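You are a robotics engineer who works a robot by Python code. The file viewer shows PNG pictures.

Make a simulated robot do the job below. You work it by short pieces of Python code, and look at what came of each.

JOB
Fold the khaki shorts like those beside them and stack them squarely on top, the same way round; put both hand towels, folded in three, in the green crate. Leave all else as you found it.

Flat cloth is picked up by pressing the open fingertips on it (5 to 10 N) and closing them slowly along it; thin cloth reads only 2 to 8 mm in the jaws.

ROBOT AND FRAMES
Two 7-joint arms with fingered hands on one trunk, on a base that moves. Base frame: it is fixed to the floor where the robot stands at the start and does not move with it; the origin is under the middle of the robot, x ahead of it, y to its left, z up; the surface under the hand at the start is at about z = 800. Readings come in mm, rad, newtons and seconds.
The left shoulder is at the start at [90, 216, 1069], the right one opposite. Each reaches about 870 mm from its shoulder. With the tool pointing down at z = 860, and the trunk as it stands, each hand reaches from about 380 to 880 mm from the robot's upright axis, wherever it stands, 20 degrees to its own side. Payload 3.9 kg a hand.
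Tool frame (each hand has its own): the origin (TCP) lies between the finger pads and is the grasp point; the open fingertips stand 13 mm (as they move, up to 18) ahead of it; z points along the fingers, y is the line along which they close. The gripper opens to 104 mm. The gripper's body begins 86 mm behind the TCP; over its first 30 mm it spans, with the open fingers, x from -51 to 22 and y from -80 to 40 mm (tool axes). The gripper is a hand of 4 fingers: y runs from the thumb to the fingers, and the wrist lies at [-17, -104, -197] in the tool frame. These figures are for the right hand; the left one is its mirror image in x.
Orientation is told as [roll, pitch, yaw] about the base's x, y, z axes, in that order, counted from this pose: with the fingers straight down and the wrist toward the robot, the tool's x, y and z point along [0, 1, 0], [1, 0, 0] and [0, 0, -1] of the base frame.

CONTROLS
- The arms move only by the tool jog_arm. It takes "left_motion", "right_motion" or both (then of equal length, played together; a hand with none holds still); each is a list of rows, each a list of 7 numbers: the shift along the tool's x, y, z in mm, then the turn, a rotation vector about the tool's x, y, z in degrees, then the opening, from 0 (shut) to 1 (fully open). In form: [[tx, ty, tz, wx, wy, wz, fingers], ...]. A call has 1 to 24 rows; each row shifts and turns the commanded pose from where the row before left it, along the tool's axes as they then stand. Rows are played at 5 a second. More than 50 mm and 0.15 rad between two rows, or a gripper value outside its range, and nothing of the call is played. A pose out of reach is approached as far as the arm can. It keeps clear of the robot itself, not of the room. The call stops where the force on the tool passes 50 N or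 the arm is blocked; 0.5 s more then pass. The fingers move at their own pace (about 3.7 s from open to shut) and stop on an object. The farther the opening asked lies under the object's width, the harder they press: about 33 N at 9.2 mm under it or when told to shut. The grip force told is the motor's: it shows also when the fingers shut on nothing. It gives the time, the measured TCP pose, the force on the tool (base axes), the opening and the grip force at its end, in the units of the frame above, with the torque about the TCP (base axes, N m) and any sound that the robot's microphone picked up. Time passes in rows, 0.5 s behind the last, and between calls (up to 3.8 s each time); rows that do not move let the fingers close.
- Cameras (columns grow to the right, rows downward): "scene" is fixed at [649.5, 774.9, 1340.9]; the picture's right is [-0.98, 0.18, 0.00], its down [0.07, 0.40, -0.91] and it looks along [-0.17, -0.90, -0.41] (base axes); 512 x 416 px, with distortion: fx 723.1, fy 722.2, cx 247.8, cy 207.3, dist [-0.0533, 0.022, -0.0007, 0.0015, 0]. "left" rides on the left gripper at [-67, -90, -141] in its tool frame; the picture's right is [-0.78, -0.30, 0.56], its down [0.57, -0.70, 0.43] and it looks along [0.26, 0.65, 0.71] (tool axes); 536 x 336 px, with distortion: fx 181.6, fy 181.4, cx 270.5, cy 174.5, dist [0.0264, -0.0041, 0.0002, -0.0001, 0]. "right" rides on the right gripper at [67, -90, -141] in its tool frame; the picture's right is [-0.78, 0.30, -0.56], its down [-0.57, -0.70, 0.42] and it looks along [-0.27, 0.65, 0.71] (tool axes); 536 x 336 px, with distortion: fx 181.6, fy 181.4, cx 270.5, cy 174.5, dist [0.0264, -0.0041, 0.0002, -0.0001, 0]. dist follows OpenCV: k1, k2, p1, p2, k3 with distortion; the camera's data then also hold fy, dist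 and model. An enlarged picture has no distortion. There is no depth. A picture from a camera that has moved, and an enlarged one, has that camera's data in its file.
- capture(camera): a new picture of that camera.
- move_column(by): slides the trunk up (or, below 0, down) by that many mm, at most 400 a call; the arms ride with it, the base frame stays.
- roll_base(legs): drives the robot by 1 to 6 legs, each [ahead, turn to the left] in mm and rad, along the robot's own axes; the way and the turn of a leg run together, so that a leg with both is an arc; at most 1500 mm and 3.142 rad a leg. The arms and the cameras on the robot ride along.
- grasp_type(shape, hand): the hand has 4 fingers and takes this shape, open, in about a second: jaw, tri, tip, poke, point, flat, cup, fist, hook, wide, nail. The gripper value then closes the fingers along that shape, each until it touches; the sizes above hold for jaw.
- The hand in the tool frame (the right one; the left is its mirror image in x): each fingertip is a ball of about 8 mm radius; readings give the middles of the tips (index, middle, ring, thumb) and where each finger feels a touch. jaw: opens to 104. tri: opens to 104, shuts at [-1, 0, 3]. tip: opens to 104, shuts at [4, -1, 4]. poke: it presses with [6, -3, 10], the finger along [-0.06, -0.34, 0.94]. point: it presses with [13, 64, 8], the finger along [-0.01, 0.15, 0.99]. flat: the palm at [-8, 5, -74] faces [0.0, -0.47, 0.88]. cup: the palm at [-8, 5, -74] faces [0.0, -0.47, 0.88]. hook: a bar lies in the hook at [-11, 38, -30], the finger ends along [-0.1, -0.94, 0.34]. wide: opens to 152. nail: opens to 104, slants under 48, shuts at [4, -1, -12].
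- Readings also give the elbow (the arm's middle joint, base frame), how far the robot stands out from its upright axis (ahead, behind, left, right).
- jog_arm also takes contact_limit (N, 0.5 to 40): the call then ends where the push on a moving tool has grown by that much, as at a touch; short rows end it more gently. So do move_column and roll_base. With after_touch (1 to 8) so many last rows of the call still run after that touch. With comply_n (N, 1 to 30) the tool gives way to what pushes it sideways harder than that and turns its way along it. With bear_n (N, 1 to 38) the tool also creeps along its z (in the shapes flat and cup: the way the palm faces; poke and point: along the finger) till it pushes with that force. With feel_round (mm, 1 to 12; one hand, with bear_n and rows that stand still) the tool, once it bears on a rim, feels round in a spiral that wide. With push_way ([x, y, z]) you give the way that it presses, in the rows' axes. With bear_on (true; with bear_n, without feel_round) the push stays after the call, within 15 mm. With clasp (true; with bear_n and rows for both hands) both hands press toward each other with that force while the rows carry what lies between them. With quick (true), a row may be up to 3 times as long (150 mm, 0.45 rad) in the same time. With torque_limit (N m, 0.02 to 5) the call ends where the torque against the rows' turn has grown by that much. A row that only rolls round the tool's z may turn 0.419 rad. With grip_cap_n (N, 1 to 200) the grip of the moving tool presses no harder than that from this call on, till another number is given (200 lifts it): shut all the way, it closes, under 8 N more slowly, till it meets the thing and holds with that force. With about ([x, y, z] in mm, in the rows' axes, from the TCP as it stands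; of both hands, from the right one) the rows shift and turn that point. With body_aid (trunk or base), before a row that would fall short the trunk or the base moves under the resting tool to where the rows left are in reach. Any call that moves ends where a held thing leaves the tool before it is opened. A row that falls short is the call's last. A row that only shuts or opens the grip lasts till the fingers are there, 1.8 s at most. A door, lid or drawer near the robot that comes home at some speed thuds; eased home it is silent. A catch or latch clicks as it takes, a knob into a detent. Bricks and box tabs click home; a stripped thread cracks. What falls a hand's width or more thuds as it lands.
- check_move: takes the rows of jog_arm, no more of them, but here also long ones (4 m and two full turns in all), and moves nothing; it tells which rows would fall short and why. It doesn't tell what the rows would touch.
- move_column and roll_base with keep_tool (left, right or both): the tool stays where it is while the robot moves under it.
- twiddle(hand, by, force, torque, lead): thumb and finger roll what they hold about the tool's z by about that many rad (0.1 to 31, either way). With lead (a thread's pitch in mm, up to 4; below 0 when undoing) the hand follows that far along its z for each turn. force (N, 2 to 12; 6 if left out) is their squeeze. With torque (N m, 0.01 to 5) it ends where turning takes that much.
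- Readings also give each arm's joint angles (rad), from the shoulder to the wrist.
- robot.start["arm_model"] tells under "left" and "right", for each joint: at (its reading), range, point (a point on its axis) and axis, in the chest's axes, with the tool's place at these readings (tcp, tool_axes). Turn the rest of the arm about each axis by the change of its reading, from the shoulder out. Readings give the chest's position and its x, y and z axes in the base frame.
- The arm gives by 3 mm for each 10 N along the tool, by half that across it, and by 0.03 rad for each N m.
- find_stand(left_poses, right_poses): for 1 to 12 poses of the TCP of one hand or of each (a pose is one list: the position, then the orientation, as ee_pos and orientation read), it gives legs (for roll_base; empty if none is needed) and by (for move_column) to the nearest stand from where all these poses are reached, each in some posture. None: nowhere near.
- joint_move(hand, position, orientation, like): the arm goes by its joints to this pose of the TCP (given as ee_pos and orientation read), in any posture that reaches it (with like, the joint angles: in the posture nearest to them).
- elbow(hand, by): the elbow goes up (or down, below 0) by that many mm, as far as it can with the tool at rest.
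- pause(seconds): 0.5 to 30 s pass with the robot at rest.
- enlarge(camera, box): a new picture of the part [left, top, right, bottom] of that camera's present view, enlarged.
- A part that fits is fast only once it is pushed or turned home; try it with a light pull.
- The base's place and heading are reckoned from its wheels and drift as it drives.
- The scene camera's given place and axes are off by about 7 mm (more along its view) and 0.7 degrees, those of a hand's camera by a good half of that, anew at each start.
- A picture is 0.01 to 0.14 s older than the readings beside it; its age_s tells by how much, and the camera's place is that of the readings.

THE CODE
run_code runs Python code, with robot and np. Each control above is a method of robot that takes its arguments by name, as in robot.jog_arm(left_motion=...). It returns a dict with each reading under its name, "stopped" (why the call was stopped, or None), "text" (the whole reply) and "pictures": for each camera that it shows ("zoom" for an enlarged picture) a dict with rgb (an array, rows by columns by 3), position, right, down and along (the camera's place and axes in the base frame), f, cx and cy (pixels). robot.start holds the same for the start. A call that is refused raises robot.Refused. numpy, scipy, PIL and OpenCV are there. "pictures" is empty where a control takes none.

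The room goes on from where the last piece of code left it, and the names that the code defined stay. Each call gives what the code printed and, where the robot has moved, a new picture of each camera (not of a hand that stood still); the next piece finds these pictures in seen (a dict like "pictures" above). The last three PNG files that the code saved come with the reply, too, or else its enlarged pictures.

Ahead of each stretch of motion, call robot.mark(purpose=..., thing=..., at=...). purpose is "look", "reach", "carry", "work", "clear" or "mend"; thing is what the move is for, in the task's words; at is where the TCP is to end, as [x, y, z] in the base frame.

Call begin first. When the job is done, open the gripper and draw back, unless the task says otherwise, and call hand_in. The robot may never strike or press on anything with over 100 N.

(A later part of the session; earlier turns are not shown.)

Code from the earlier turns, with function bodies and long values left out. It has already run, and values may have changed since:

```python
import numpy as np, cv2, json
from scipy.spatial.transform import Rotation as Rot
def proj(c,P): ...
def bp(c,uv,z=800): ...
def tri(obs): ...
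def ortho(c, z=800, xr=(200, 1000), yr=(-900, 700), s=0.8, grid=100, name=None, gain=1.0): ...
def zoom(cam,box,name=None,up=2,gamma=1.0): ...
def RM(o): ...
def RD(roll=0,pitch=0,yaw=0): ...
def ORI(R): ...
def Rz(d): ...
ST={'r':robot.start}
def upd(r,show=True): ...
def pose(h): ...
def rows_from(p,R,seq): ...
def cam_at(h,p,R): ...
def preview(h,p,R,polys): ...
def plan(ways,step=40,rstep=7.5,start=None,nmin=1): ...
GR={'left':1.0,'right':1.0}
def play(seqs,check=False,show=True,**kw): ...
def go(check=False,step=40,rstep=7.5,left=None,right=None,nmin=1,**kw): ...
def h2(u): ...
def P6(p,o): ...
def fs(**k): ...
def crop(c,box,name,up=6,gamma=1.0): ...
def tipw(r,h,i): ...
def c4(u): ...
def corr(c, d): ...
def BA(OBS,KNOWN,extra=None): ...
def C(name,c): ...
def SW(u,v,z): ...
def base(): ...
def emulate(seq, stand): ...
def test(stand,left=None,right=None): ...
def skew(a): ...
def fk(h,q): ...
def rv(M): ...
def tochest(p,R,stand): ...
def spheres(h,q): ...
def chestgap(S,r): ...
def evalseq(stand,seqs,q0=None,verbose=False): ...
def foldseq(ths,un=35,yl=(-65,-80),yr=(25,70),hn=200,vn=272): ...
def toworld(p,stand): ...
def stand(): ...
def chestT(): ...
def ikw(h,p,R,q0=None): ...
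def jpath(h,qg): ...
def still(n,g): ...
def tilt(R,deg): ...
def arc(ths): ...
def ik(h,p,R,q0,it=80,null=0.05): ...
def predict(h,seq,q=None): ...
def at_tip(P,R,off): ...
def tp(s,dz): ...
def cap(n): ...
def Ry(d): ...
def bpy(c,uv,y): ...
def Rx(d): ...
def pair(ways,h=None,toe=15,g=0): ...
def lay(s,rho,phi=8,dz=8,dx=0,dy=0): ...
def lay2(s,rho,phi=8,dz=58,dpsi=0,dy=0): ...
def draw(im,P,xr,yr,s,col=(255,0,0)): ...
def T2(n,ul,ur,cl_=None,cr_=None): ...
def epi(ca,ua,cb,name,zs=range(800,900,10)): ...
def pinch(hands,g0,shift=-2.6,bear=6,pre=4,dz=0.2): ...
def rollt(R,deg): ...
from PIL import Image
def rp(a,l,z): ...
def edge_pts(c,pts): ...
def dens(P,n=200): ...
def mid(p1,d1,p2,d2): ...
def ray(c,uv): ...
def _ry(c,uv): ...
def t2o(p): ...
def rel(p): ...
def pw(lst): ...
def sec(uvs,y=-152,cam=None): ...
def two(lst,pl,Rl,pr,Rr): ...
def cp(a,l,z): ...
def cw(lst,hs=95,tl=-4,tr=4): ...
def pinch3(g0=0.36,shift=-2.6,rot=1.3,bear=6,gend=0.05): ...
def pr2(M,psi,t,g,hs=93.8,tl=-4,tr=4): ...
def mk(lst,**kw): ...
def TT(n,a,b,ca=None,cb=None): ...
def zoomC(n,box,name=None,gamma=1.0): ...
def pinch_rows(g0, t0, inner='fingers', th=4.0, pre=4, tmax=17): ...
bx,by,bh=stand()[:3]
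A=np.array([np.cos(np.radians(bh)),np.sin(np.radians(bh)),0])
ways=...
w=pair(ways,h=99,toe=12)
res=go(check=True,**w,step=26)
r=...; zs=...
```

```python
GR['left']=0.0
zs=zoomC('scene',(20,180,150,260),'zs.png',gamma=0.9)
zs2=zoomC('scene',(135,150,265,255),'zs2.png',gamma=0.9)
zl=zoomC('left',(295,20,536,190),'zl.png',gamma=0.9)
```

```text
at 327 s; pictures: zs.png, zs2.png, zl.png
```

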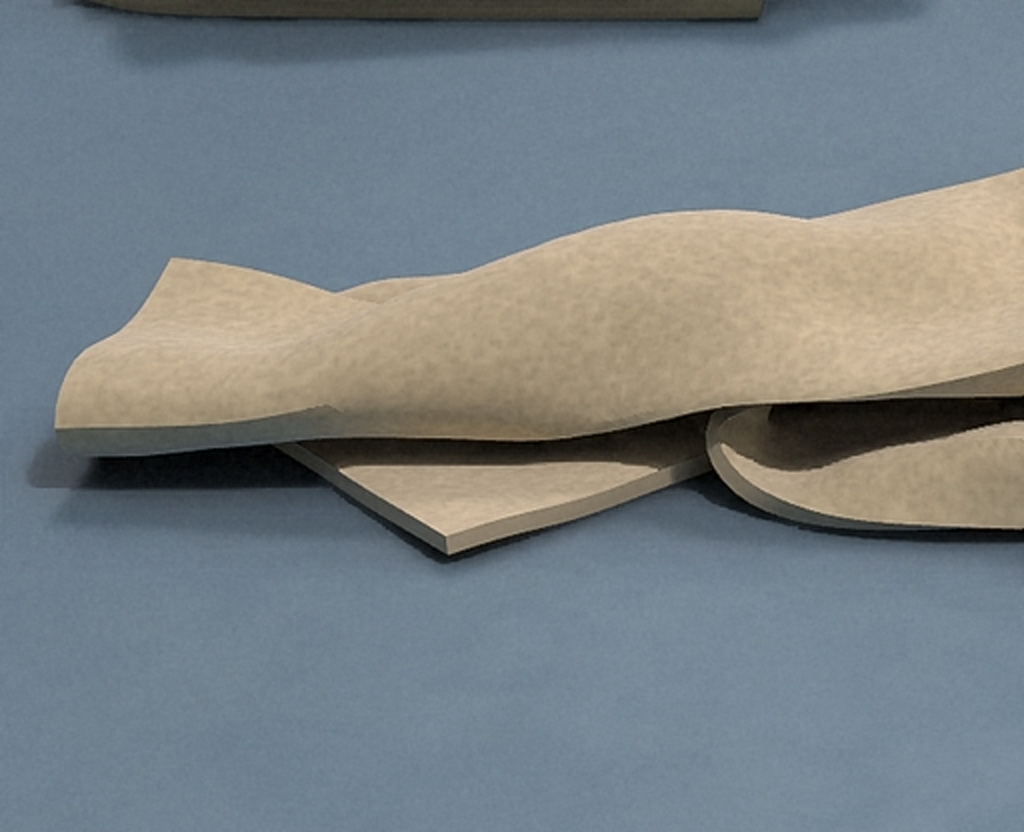

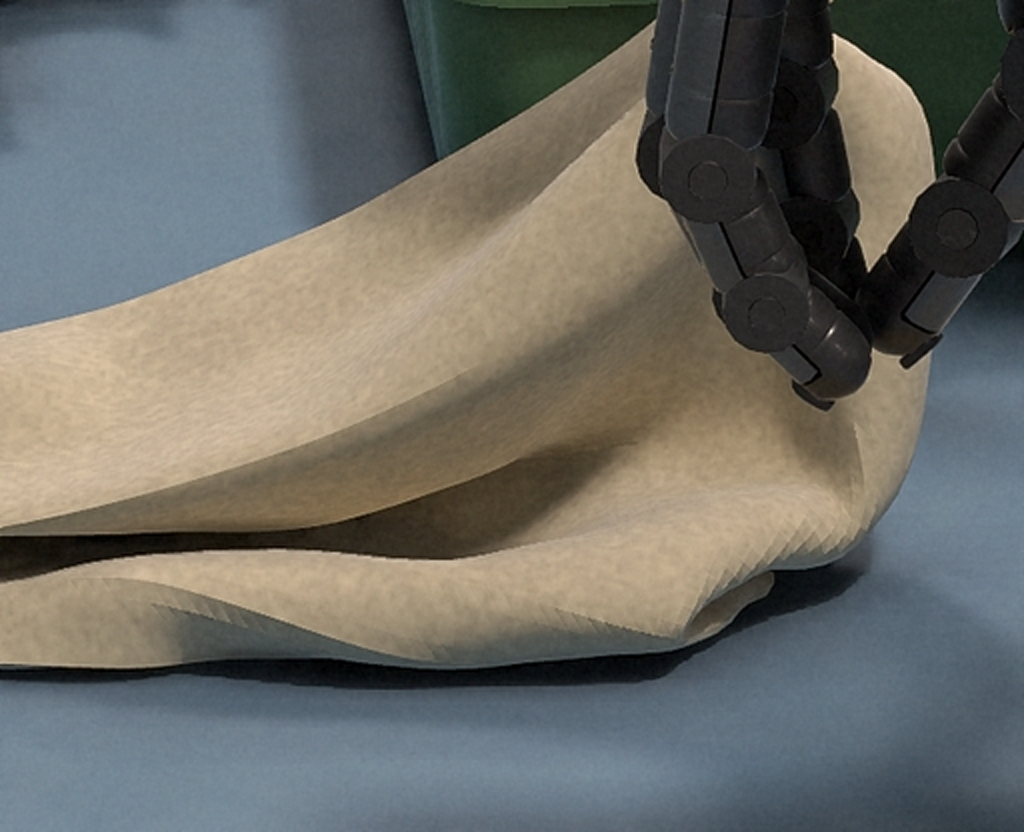

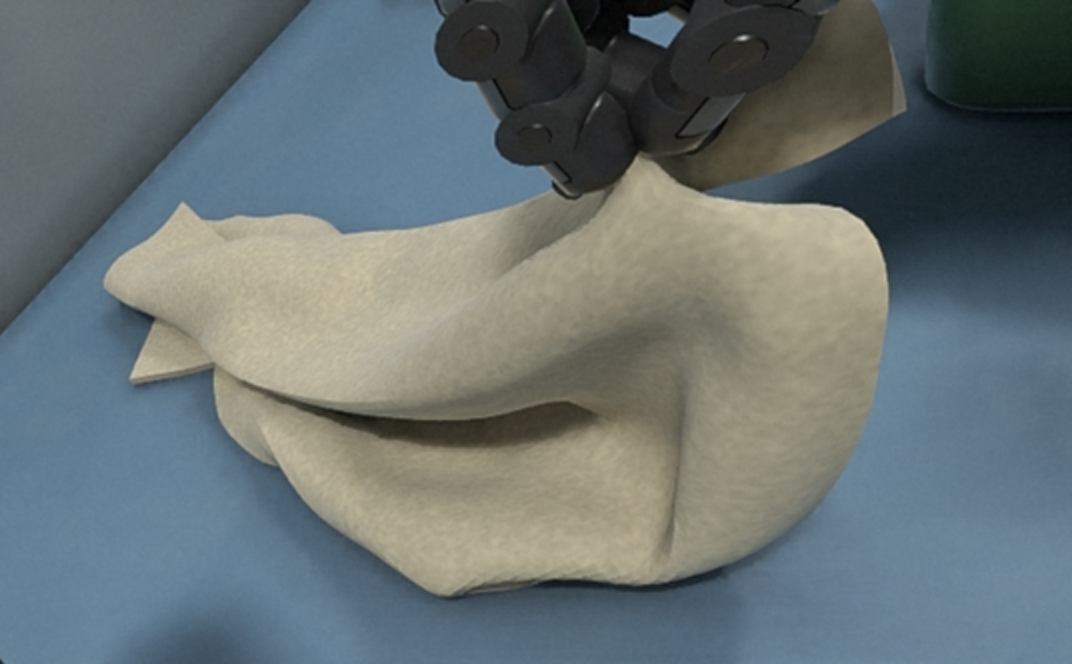

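```python
def Rshake(alpha,down,hand='left'):
    a=np.radians(alpha); d=np.radians(down)
    z=np.array([np.cos(a)*np.cos(d),np.sin(a)*np.cos(d),-np.sin(d)])
    y=np.array([-np.sin(a),np.cos(a),0])*(1 if hand=='left' else -1)
    return np.column_stack([np.cross(y,z),y,z])
pl,Rl=pose('left'); pr,Rr=pose('right')
wr=[(rp(470,-98,1000),tilt(RD(0,0,9),-6),0),(rp(550,-90,1110),tilt(RD(0,0,9),-10),0),(rp(600,-85,1235),tilt(RD(0,0,9),-14),0)]
wl=[(rp(440,120,965),Rshake(-80,70),0.1),(rp(465,130,1000),Rshake(-65,48),0.25),(rp(490,120,1030),Rshake(-50,28),0.4)]
print(ORI(Rl),[np.round(Rot.from_matrix(Rl.T@x[1]).magnitude()*57.3) for x in wl])
res=go(check=True,left=wl,right=wr,step=22)
for al,dn,P in [(-45,20,rp(580,-30,1020)),(-10,20,rp(560,-60,1020)),(-80,20,rp(600,-20,1020))]:
    t=test((bx,by,bh,0),left=wl+[(P,Rshake(al,dn),0.4)],right=wr+[wr[-1]]); print(al,str(t).split('left fingertips')[0][:300])
```

```text
[ 0.021 -0.105 -0.264] [np.float64(32.0), np.float64(57.0), np.float64(80.0)]
17 rows; every row is in reach
left fingertips at the last pose, as now bent (base frame): [[599.0, -155.0, 1035.0], [593.0, -148.0, 1019.0], [585.0, -140.0, 1004.0], [585.0, -158.0, 1029.0]]
right fingertips at the last pose, as now bent (base frame): [[696.0, -353.0, 1234.0], [700.0, -371.0, 1234.0], [694.0, -391.0, 1237.0], [687.0, -362.0, 1236.0]]
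-45 every row is in reach

-10 every row is in reach

-80 every row is in reach
at 327 s; pictures: scene
```

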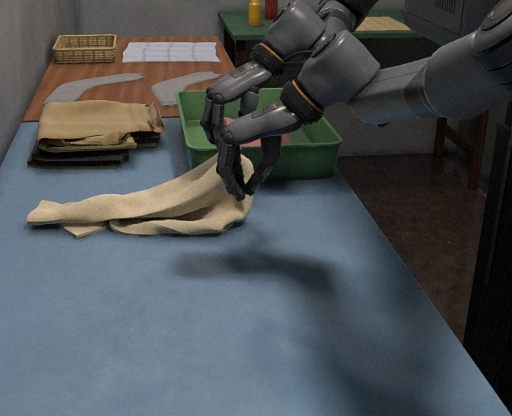

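```python
robot.mark(purpose="mend", thing="cream hand towel, slipped corner", at=rp(490,120,1030).round().tolist())
r=go(left=wl,right=wr,step=22); print(r['right_fingertips'])
cl=C('left',cap('left')); cr=C('right',cap('right'));cs=C('scene',cap('scene'))
zs=zoomC('scene',(0,0,240,290),'zs.png',gamma=0.8)
Image.fromarray(np.asarray(cl['rgb']).astype(np.uint8)).resize((1072,672),Image.LANCZOS).save('left_now.png')
zr=zoomC('right',(170,140,340,336),'zr.png',gamma=0.8)
```

```text
t 331.1 stopped: None
  left [590.4, -152.4, 1030.7] [-62.0, 0.1, 40.0] F [0.7, -0.3, 1.3] w 40.6 gf 0.0
  right [687.0, -362.5, 1236.0] [0.3, -14.3, 9.0] F [0.4, 0.2, -1.1] w 0.4 gf 32.9
[[8.6, 10.1, 3.7], [-12.4, 10.8, 4.8], [-29.9, 2.5, -0.3], [-0.1, 0.5, -0.4]]
at 333 s; pictures: scene, right, left, zs.png, left_now.png, zr.png
```

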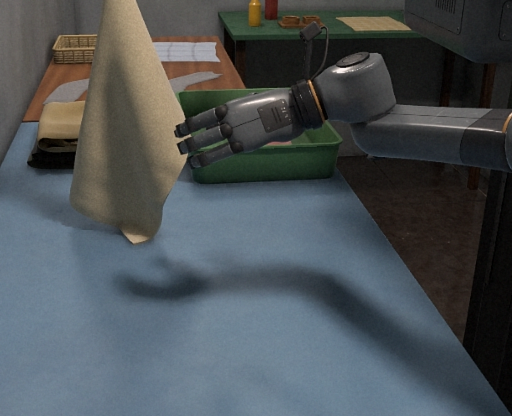

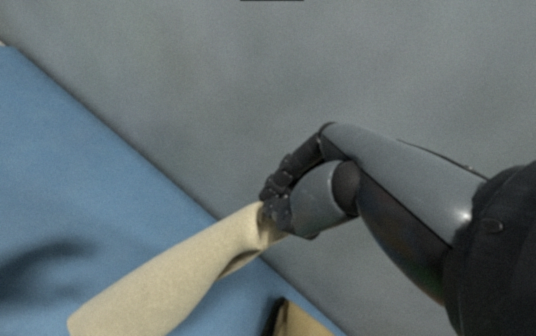

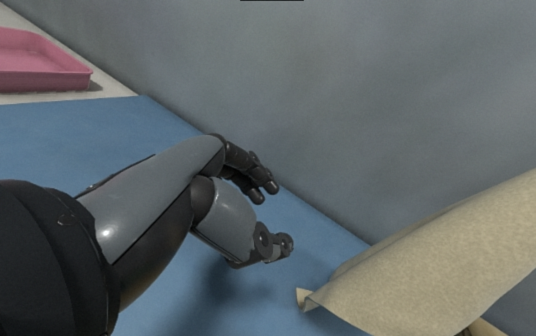

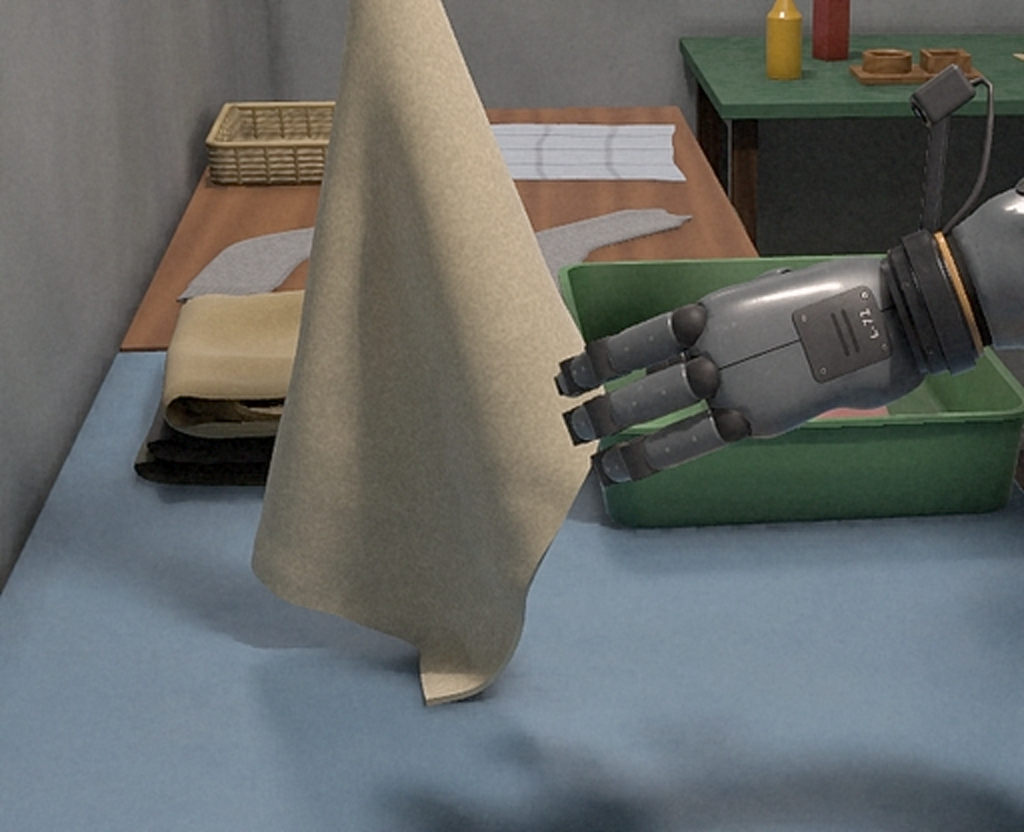

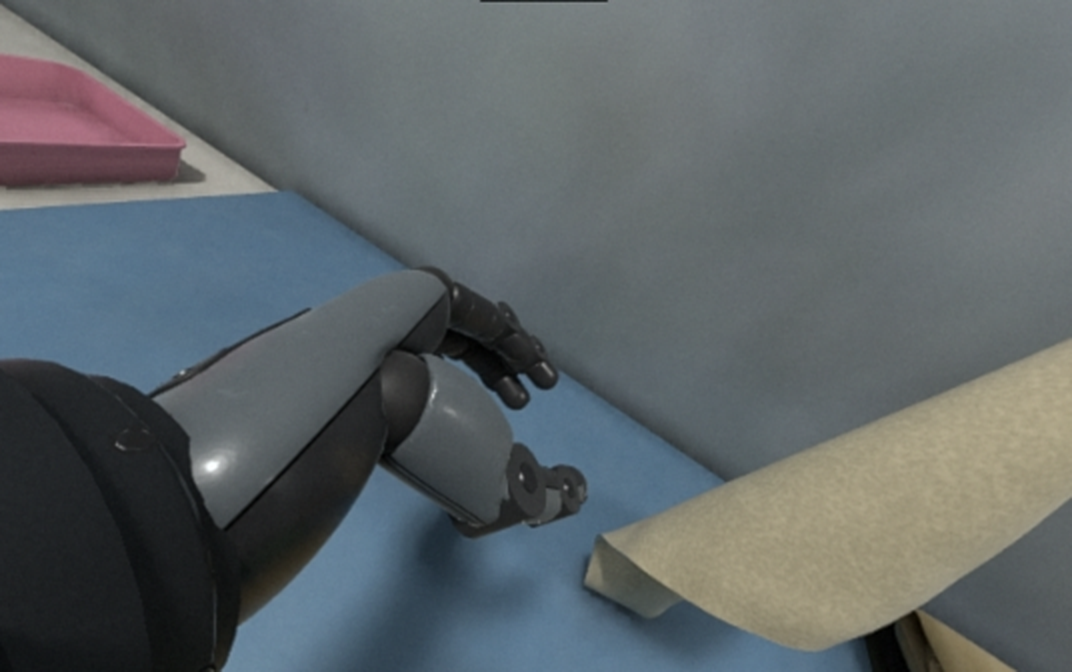

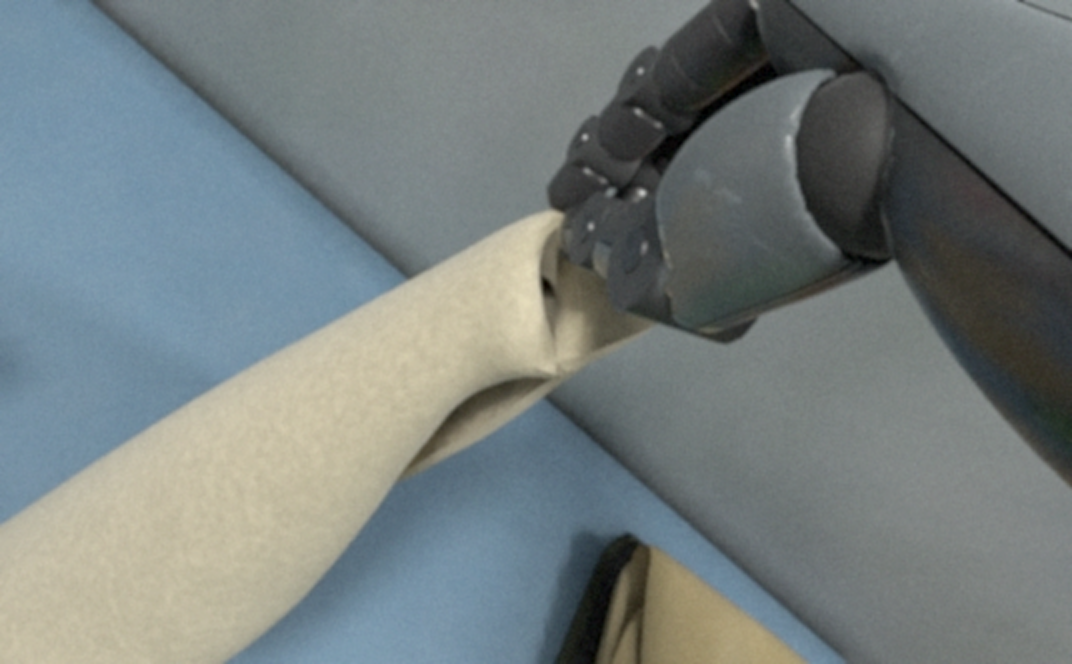

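```python
wr=[(rp(610,-85,1248),tilt(RD(0,0,-30),-8),0),(rp(620,-85,1255),tilt(RD(0,0,-72),0),0)]
wl=[(rp(475,90,1030),Rshake(-38,28),0.4),(rp(460,55,1035),Rshake(-25,28),0.4)]
res=go(check=True,left=wl,right=wr,step=22,rstep=5)
if 'short' not in str(res):
    r=go(left=wl,right=wr,step=22,rstep=5); print(r['right_fingertips'])
    cl=C('left',cap('left')); cr=C('right',cap('right'));cs=C('scene',cap('scene'))
    zs=zoomC('scene',(0,0,240,290),'zs.png',gamma=0.8)
    Image.fromarray(np.asarray(cl['rgb']).astype(np.uint8)).resize((1072,672),Image.LANCZOS).save('left_now.png')
    Image.fromarray(np.asarray(cr['rgb']).astype(np.uint8)).resize((1072,672),Image.LANCZOS).save('right_now.png')
```

```text
17 rows; every row is in reach
left fingertips at the last pose, as now bent (base frame): [[576.0, -193.0, 1041.0], [567.0, -189.0, 1024.0], [556.0, -182.0, 1006.0], [547.0, -242.0, 1034.0]]
right fingertips at the last pose, as now bent (base frame): [[719.0, -370.0, 1251.0], [701.0, -377.0, 1250.0], [680.0, -375.0, 1255.0], [708.0, -363.0, 1255.0]]
t 337.2 stopped: None
  left [556.4, -214.4, 1034.9] [-61.7, -0.3, 64.7] F [0.8, -0.6, 1.1] w 40.6 gf 0.0
  right [708.0, -362.8, 1254.9] [0.0, -0.2, -72.1] F [-0.1, 0.8, -0.5] w 0.0 gf 32.8
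[[7.1, 3.4, 1.8], [-10.5, 13.0, 6.6], [-30.4, 1.8, -0.1], [-3.6, 2.2, -0.6]]
at 338 s; pictures: scene, right, left, zs.png, left_now.png, right_now.png
```

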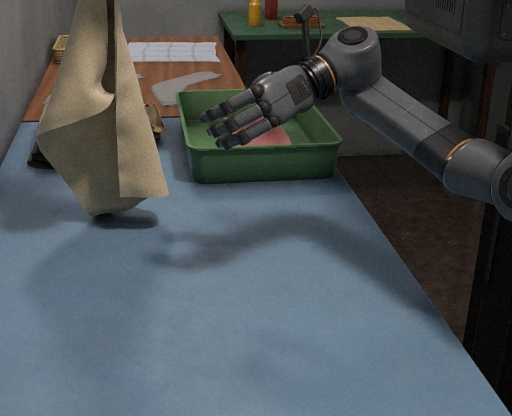

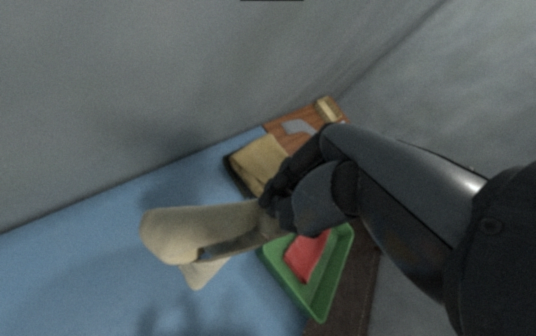

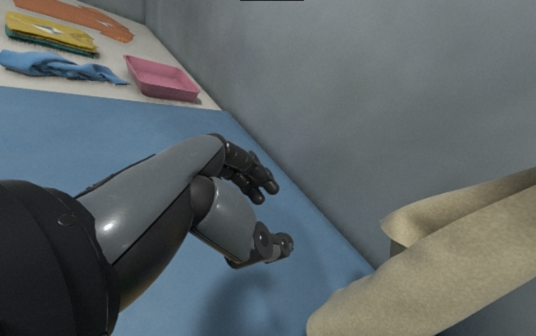

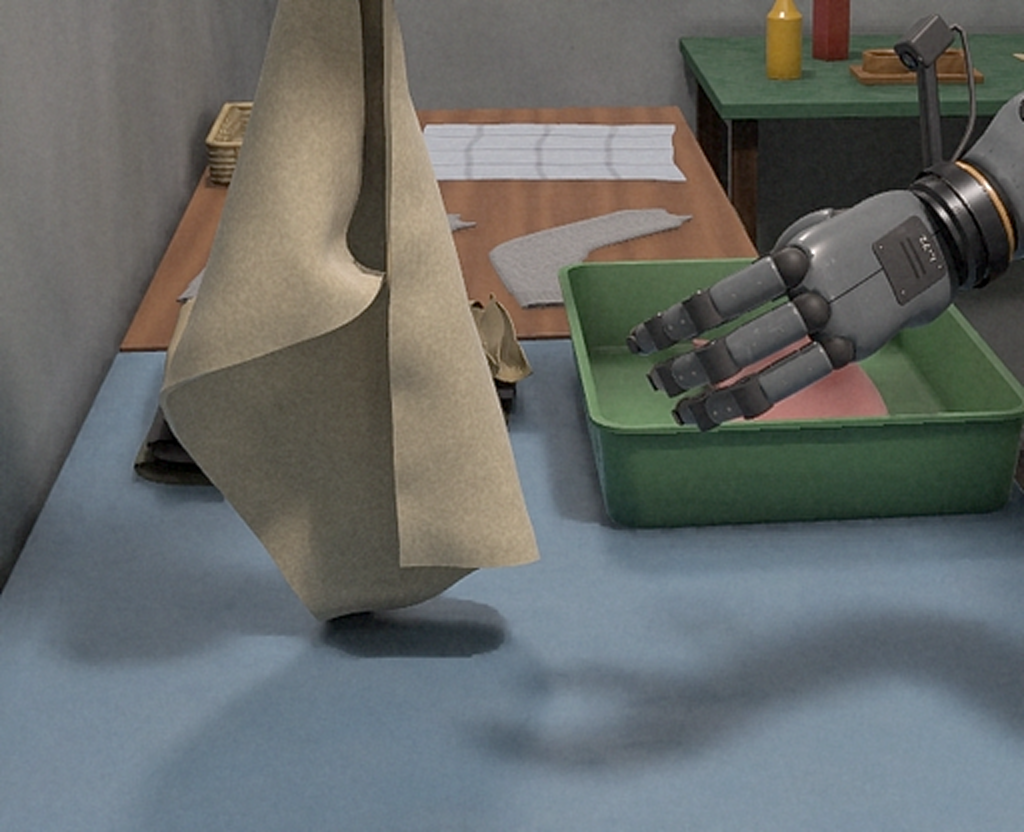

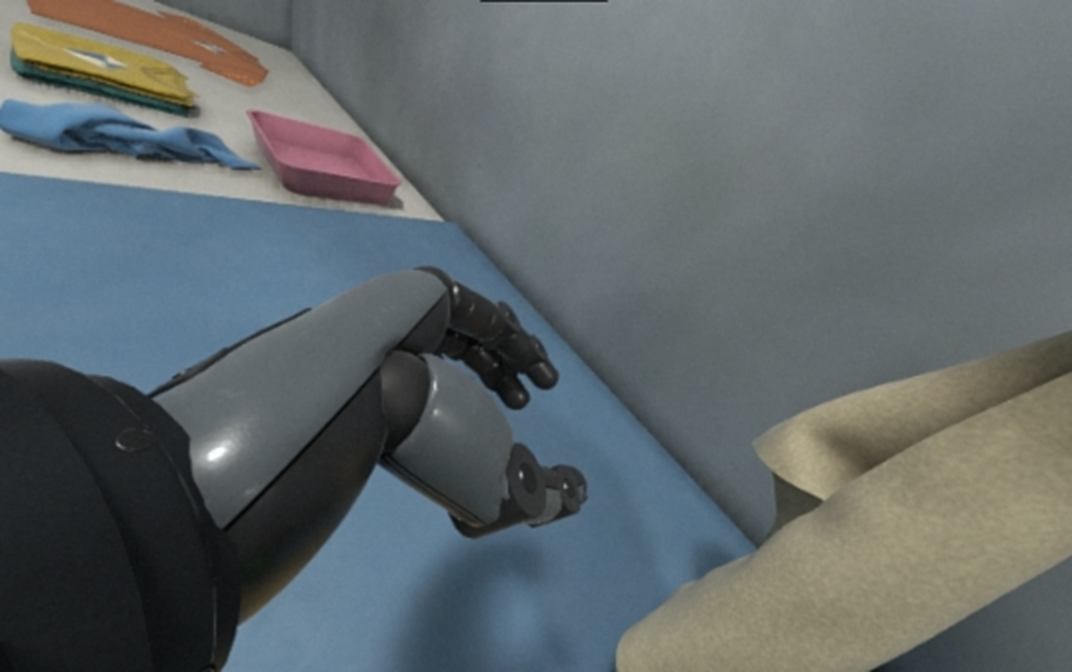

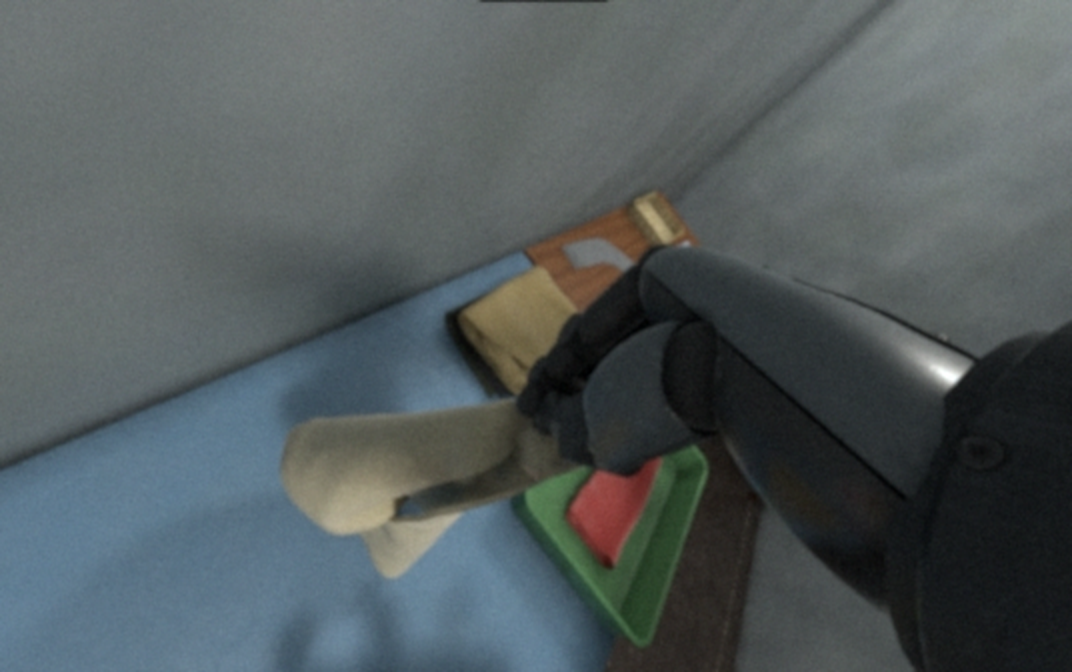

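```python
ims=[]
for i in range(3):
    c=cap('scene'); ims.append(np.asarray(c['rgb'])[0:260,10:200].astype(np.uint8))
Image.fromarray(np.hstack(ims)).resize((1140,520),Image.LANCZOS).save('seq.png')
zs=zoomC('scene',(30,0,190,140),'zs.png',gamma=0.7)
zr=zoomC('right',(130,180,310,300),'zr.png',gamma=0.7)
cl=C('left',cap('left')); cr=C('right',cap('right'))
```

```text
at 339 s; pictures: seq.png, zs.png, zr.png
```

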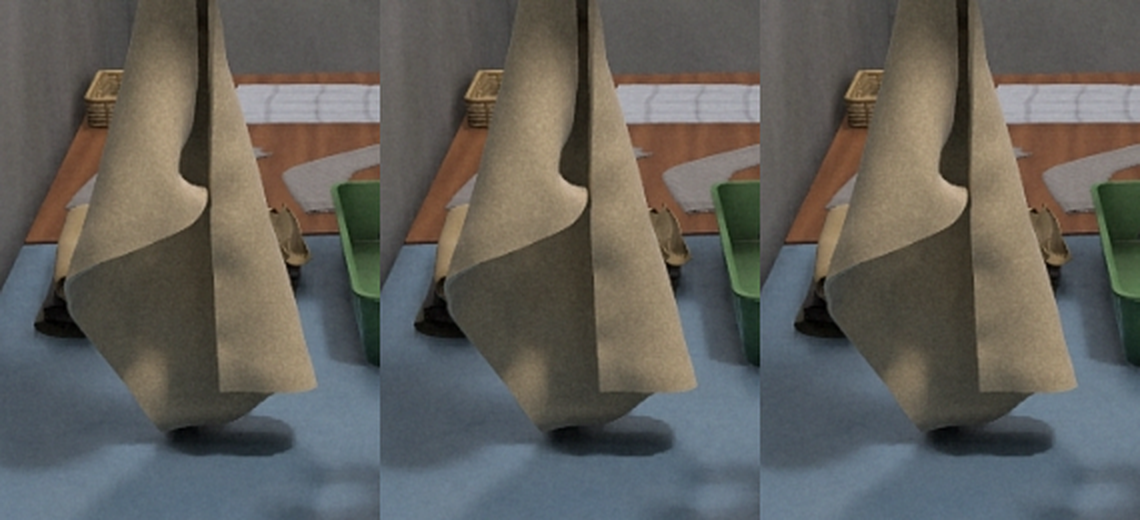

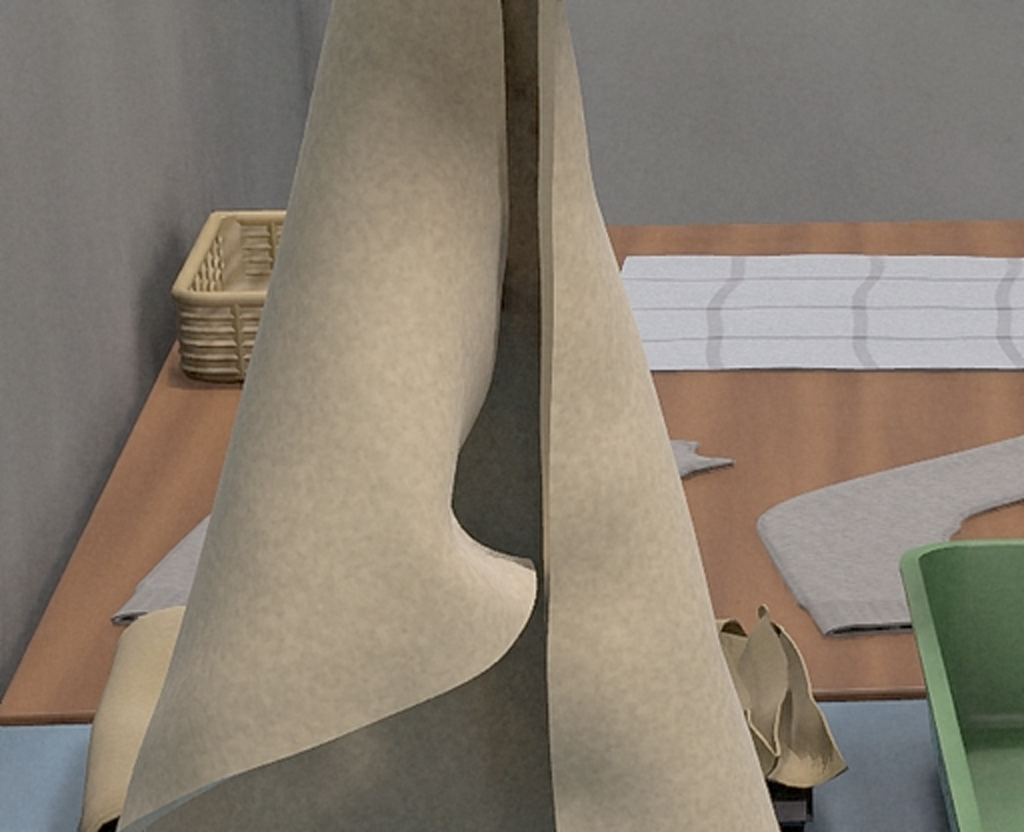

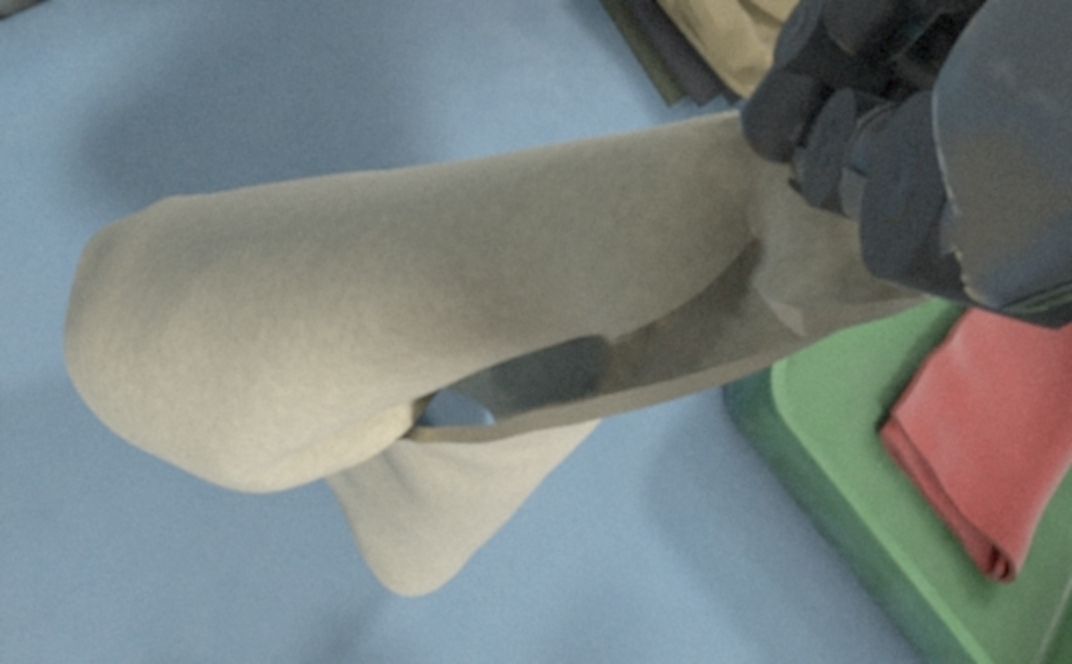

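```python
r=ST['r']; p,R=pose('left'); tips=np.array(r['left_fingertips'])@R.T+p; print(tips.round(0))
zt=zoomC('scene',(190,90,270,160),'zt.png',gamma=0.6)
o=ortho(cr,1045,(640,820),(-440,-240),4,20,'or.png',1.2)
zl=zoomC('left',(340,160,536,336),'zl.png',gamma=0.7)
```

```text
[[ 575. -192. 1041.]
 [ 567. -188. 1023.]
 [ 556. -181. 1007.]
 [ 547. -242. 1033.]]
at 339 s; pictures: zt.png, or.png, zl.png
```

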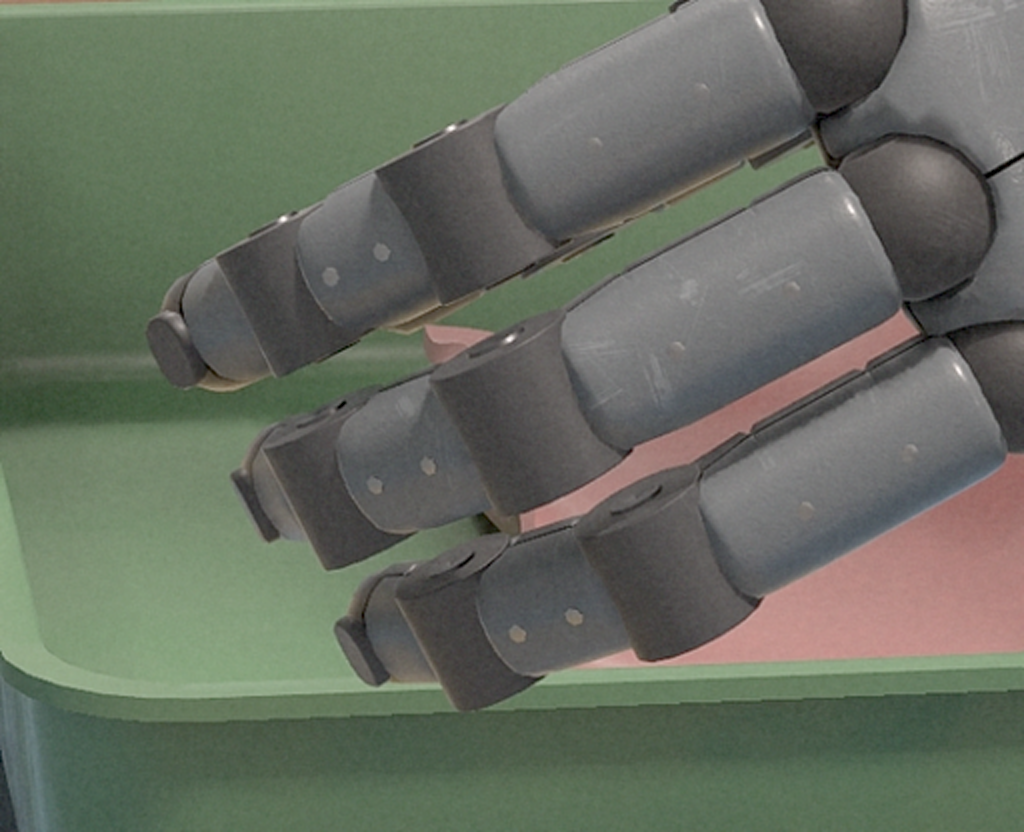

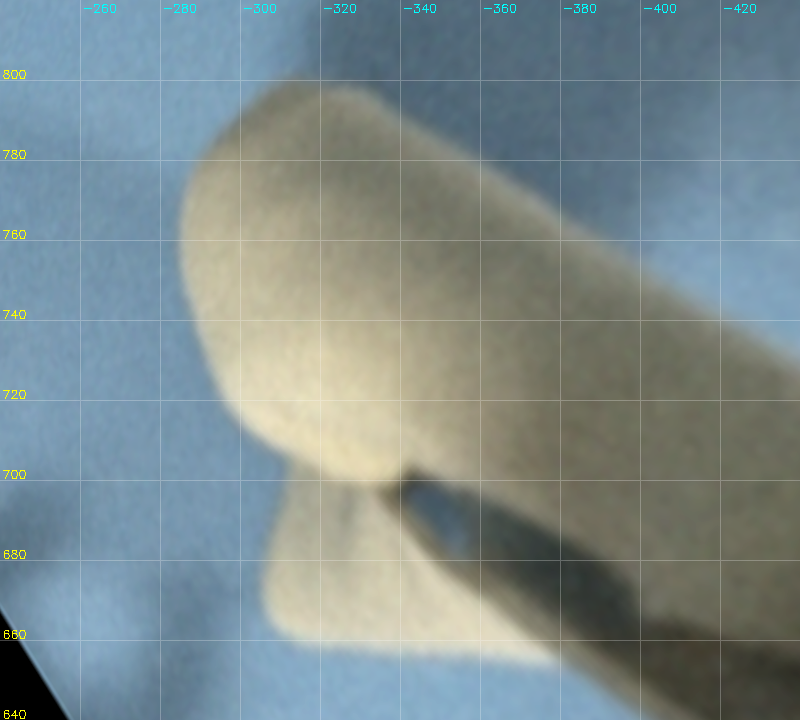

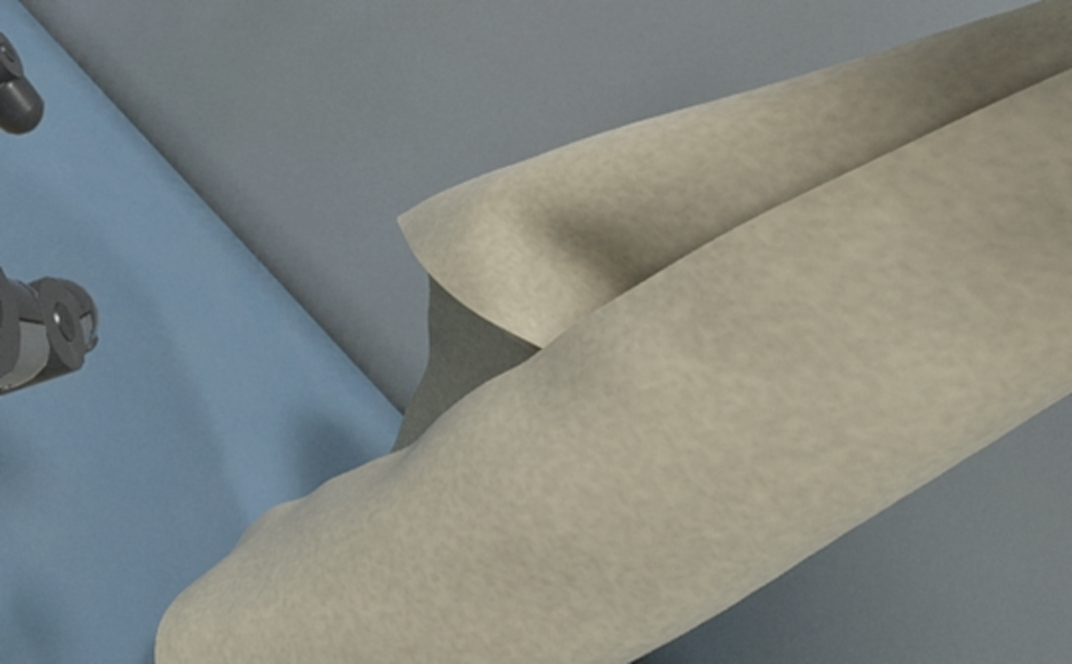

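```python
for uv,t in zip([(212,335),(290,490),(405,632)],tips[:3]):
    q=bp(zt,h2(uv),t[2])[0]; print('true',q,'offset',(t-q).round(1))
def match(cA,ptsA,cB,ptsB,off=np.zeros(3)):
    D=dens(ptsB); RB_=[(_ry(cB,u)[0]+off,_ry(cB,u)[1]) for u in D]
    for u in ptsA:
        p,d=_ry(cA,np.array(u)/2); res=[mid(p,d,*x) for x in RB_]; e=np.array([x[1] for x in res])
        idx=[i for i in range(len(e)) if (i==0 or e[i]<e[i-1]) and (i==len(e)-1 or e[i]<=e[i+1]) and e[i]<8]
        print(u,[(int(i),res[i][0].round(0).tolist(),round(float(e[i]),1)) for i in idx])
EL=[(398,218),(412,248),(430,273),(455,297),(480,315),(510,333),(540,348)]
ER=[(165,200),(90,240),(65,330),(90,405),(170,465),(260,492),(330,477),(400,438),(425,400)]
match(zl,EL,zr,ER)
print('scene/right')
ES=[(130,825),(240,775),(400,715),(480,675),(525,625),(537,580),(530,560)]
off=tips[:3].mean(0)-np.mean([bp(zt,h2(uv),t[2])[0] for uv,t in zip([(212,335),(290,490),(405,632)],tips[:3])],axis=0)
match(zr,ER,zs,ES,off)
print('left/scene'); match(zl,EL,zs,ES,off)
```

```text
true [ 526.9 -195.7 1041.4] offset [48.6  3.3 -0. ]
true [ 518.4 -192.  1023. ] offset [48.8  3.9  0. ]
true [ 505.7 -185.5 1006.8] offset [49.9  4.  -0. ]
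(398, 218) [(55, [788.0, -298.0, 993.0], 0.1), (108, [738.0, -292.0, 1017.0], 0.0)]
(412, 248) [(34, [804.0, -315.0, 979.0], 0.1), (133, [717.0, -300.0, 1022.0], 0.2)]
(430, 273) [(18, [810.0, -329.0, 972.0], 0.3), (148, [708.0, -309.0, 1024.0], 0.0)]
(455, 297) [(2, [808.0, -344.0, 973.0], 0.2), (162, [701.0, -318.0, 1027.0], 0.2)]
(480, 315) [(172, [699.0, -326.0, 1029.0], 0.1)]
(510, 333) [(183, [696.0, -334.0, 1033.0], 0.1)]
(540, 348) [(193, [698.0, -342.0, 1036.0], 0.2)]
scene/right
(165, 200) [(8, [807.0, -346.0, 974.0], 0.0)]
(90, 240) [(1, [809.0, -320.0, 981.0], 0.1)]
(65, 330) [(31, [788.0, -298.0, 996.0], 0.1)]
(90, 405) [(68, [765.0, -289.0, 1007.0], 0.2)]
(170, 465) [(114, [736.0, -292.0, 1016.0], 0.1)]
(260, 492) [(154, [713.0, -302.0, 1026.0], 0.1)]
(330, 477) [(180, [703.0, -315.0, 1036.0], 0.1), (199, [703.0, -313.0, 1049.0], 2.5)]
(400, 438) [(191, [698.0, -335.0, 1038.0], 4.2)]
(425, 400) [(191, [700.0, -348.0, 1034.0], 1.9)]
left/scene
(398, 218) [(83, [755.0, -294.0, 1009.0], 0.0), (152, [714.0, -289.0, 1029.0], 0.1)]
(412, 248) [(113, [737.0, -303.0, 1012.0], 0.4)]
(430, 273) [(113, [738.0, -315.0, 1009.0], 0.1)]
(455, 297) [(65, [770.0, -334.0, 992.0], 0.0), (156, [712.0, -321.0, 1021.0], 0.0)]
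(480, 315) [(0, [814.0, -357.0, 970.0], 3.2), (170, [706.0, -328.0, 1026.0], 0.1)]
(510, 333) [(180, [703.0, -336.0, 1030.0], 0.1)]
(540, 348) [(190, [701.0, -344.0, 1034.0], 0.1)]
at 339 s; pictures: none, as the robot has not moved
```

```python
pl,Rl=pose('left')
for u,al in [(0,-20),(10,-20),(18,-20),(25,-20)]:
    RS=tilt(RD(0,0,al),-(90+u)); T_=np.array([716,-335,1043.])
    mid_R=Rot.from_matrix(Rl)*Rot.from_rotvec((Rot.from_matrix(Rl).inv()*Rot.from_matrix(RS)).as_rotvec()*0.6)
    wl=[(np.array([590,-262,1020.]),mid_R.as_matrix(),0.35),(T_-RS[:,2]*60,RS,0.3),(T_,RS,0.3)]
    t=test((bx,by,bh,0),left=wl,right=None); print(u,al,str(t)[:420])
    print('  wrist',(T_+RS@[17,-104,-197]).round(0),'cam',(T_+RS@[-67,-90,-141]).round(0), 'pre wrist',(T_-RS[:,2]*60+RS@[17,-104,-197]).round(0))
```

```text
0 -20 every row is in reach
left fingertips at the last pose, as now bent (base frame): [[717.0, -344.0, 1072.0], [724.0, -326.0, 1072.0], [728.0, -305.0, 1073.0], [720.0, -336.0, 1015.0]]
  wrist [ 537. -252.  939.] cam [ 561. -350.  953.] pre wrist [ 480. -231.  939.]
10 -20 every row is in reach
left fingertips at the last pose, as now bent (base frame): [[713.0, -343.0, 1072.0], [719.0, -324.0, 1072.0], [724.0, -303.0, 1073.0], [724.0, -338.0, 1016.0]]
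  wrist [ 556. -259.  906.] cam [ 577. -356.  930.] pre wrist [ 501. -239.  896.]
18 -20 every row is in reach
left fingertips at the last pose, as now bent (base frame): [[709.0, -341.0, 1072.0], [716.0, -323.0, 1072.0], [720.0, -302.0, 1072.0], [728.0, -339.0, 1017.0]]
  wrist [ 576. -266.  883.] cam [ 593. -362.  914.] pre wrist [ 522. -246.  865.]
25 -20 left hand would fall short: row 3 (row 3: joint 7 at its end (1 is at the shoulder); short by 11.0 mm and 0.0 rad; another posture of the arm reaches the last pose; with body_aid the robot looks for a place from which the rows are in reach)
left fingertips at the last pose, as now bent (base frame): [[706.0, -340.0, 1071.0], [713.0, -321.0, 1071.0], [717.0, -301.0, 1071.0], [731.0, -340.0, 1019.0]]
  wrist [ 595. -273.  865.] cam [ 609. -367.  902.] pre wrist [ 544. -254.  840.]
at 339 s; pictures: scene
```

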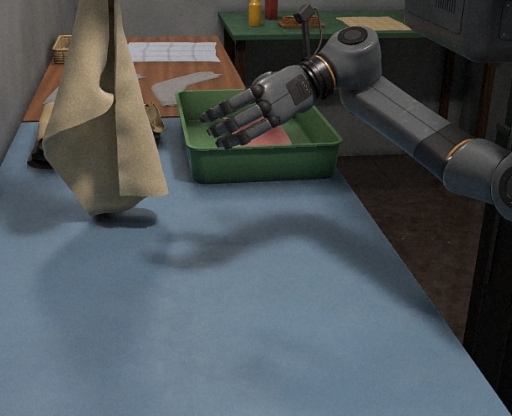

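```python
RS=tilt(RD(0,0,-20),-105)
mid_R=(Rot.from_matrix(Rl)*Rot.from_rotvec((Rot.from_matrix(Rl).inv()*Rot.from_matrix(RS)).as_rotvec()*0.6)).as_matrix()
wl=[(np.array([595,-262,1030.]),mid_R,0.35),(np.array([655,-305,1042.]),RS,0.3)]
res=go(check=True,left=wl,step=25,rstep=7.5)
if 'short' not in str(res):
    robot.mark(purpose="mend", thing="cream hand towel, slipped corner", at=[714,-335,1043])
    r=go(left=wl,step=25,rstep=7.5); print(r['right_fingertips'],r['left_elbow'])
    cl=C('left',cap('left')); cr=C('right',cap('right'));cs=C('scene',cap('scene'))
    zs=zoomC('scene',(30,20,230,200),'zs.png',gamma=0.7)
    zl=zoomC('left',(220,130,440,336),'zl.png',gamma=0.55)
    zr=zoomC('right',(130,180,310,320),'zr.png',gamma=0.7)
```

```text
13 rows; every row is in reach
left fingertips at the last pose, as now bent (base frame): [[649.0, -312.0, 1071.0], [656.0, -294.0, 1071.0], [660.0, -273.0, 1071.0], [665.0, -309.0, 1015.0]]
t 342.4 stopped: None
  left [655.2, -304.6, 1043.2] [-178.9, -74.8, 159.1] F [1.0, -0.3, 3.6] w 32.0 gf 0.2
  right [707.7, -362.8, 1255.0] [0.0, -0.2, -72.0] F [0.0, 0.3, -0.3] w 0.0 gf 32.9
[[7.1, 3.4, 1.8], [-10.5, 13.0, 6.6], [-30.4, 1.8, -0.1], [-3.6, 2.2, -0.6]] [378.9, 23.0, 1077.2]
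at 343 s; pictures: scene, left, zs.png, zl.png, zr.png
```

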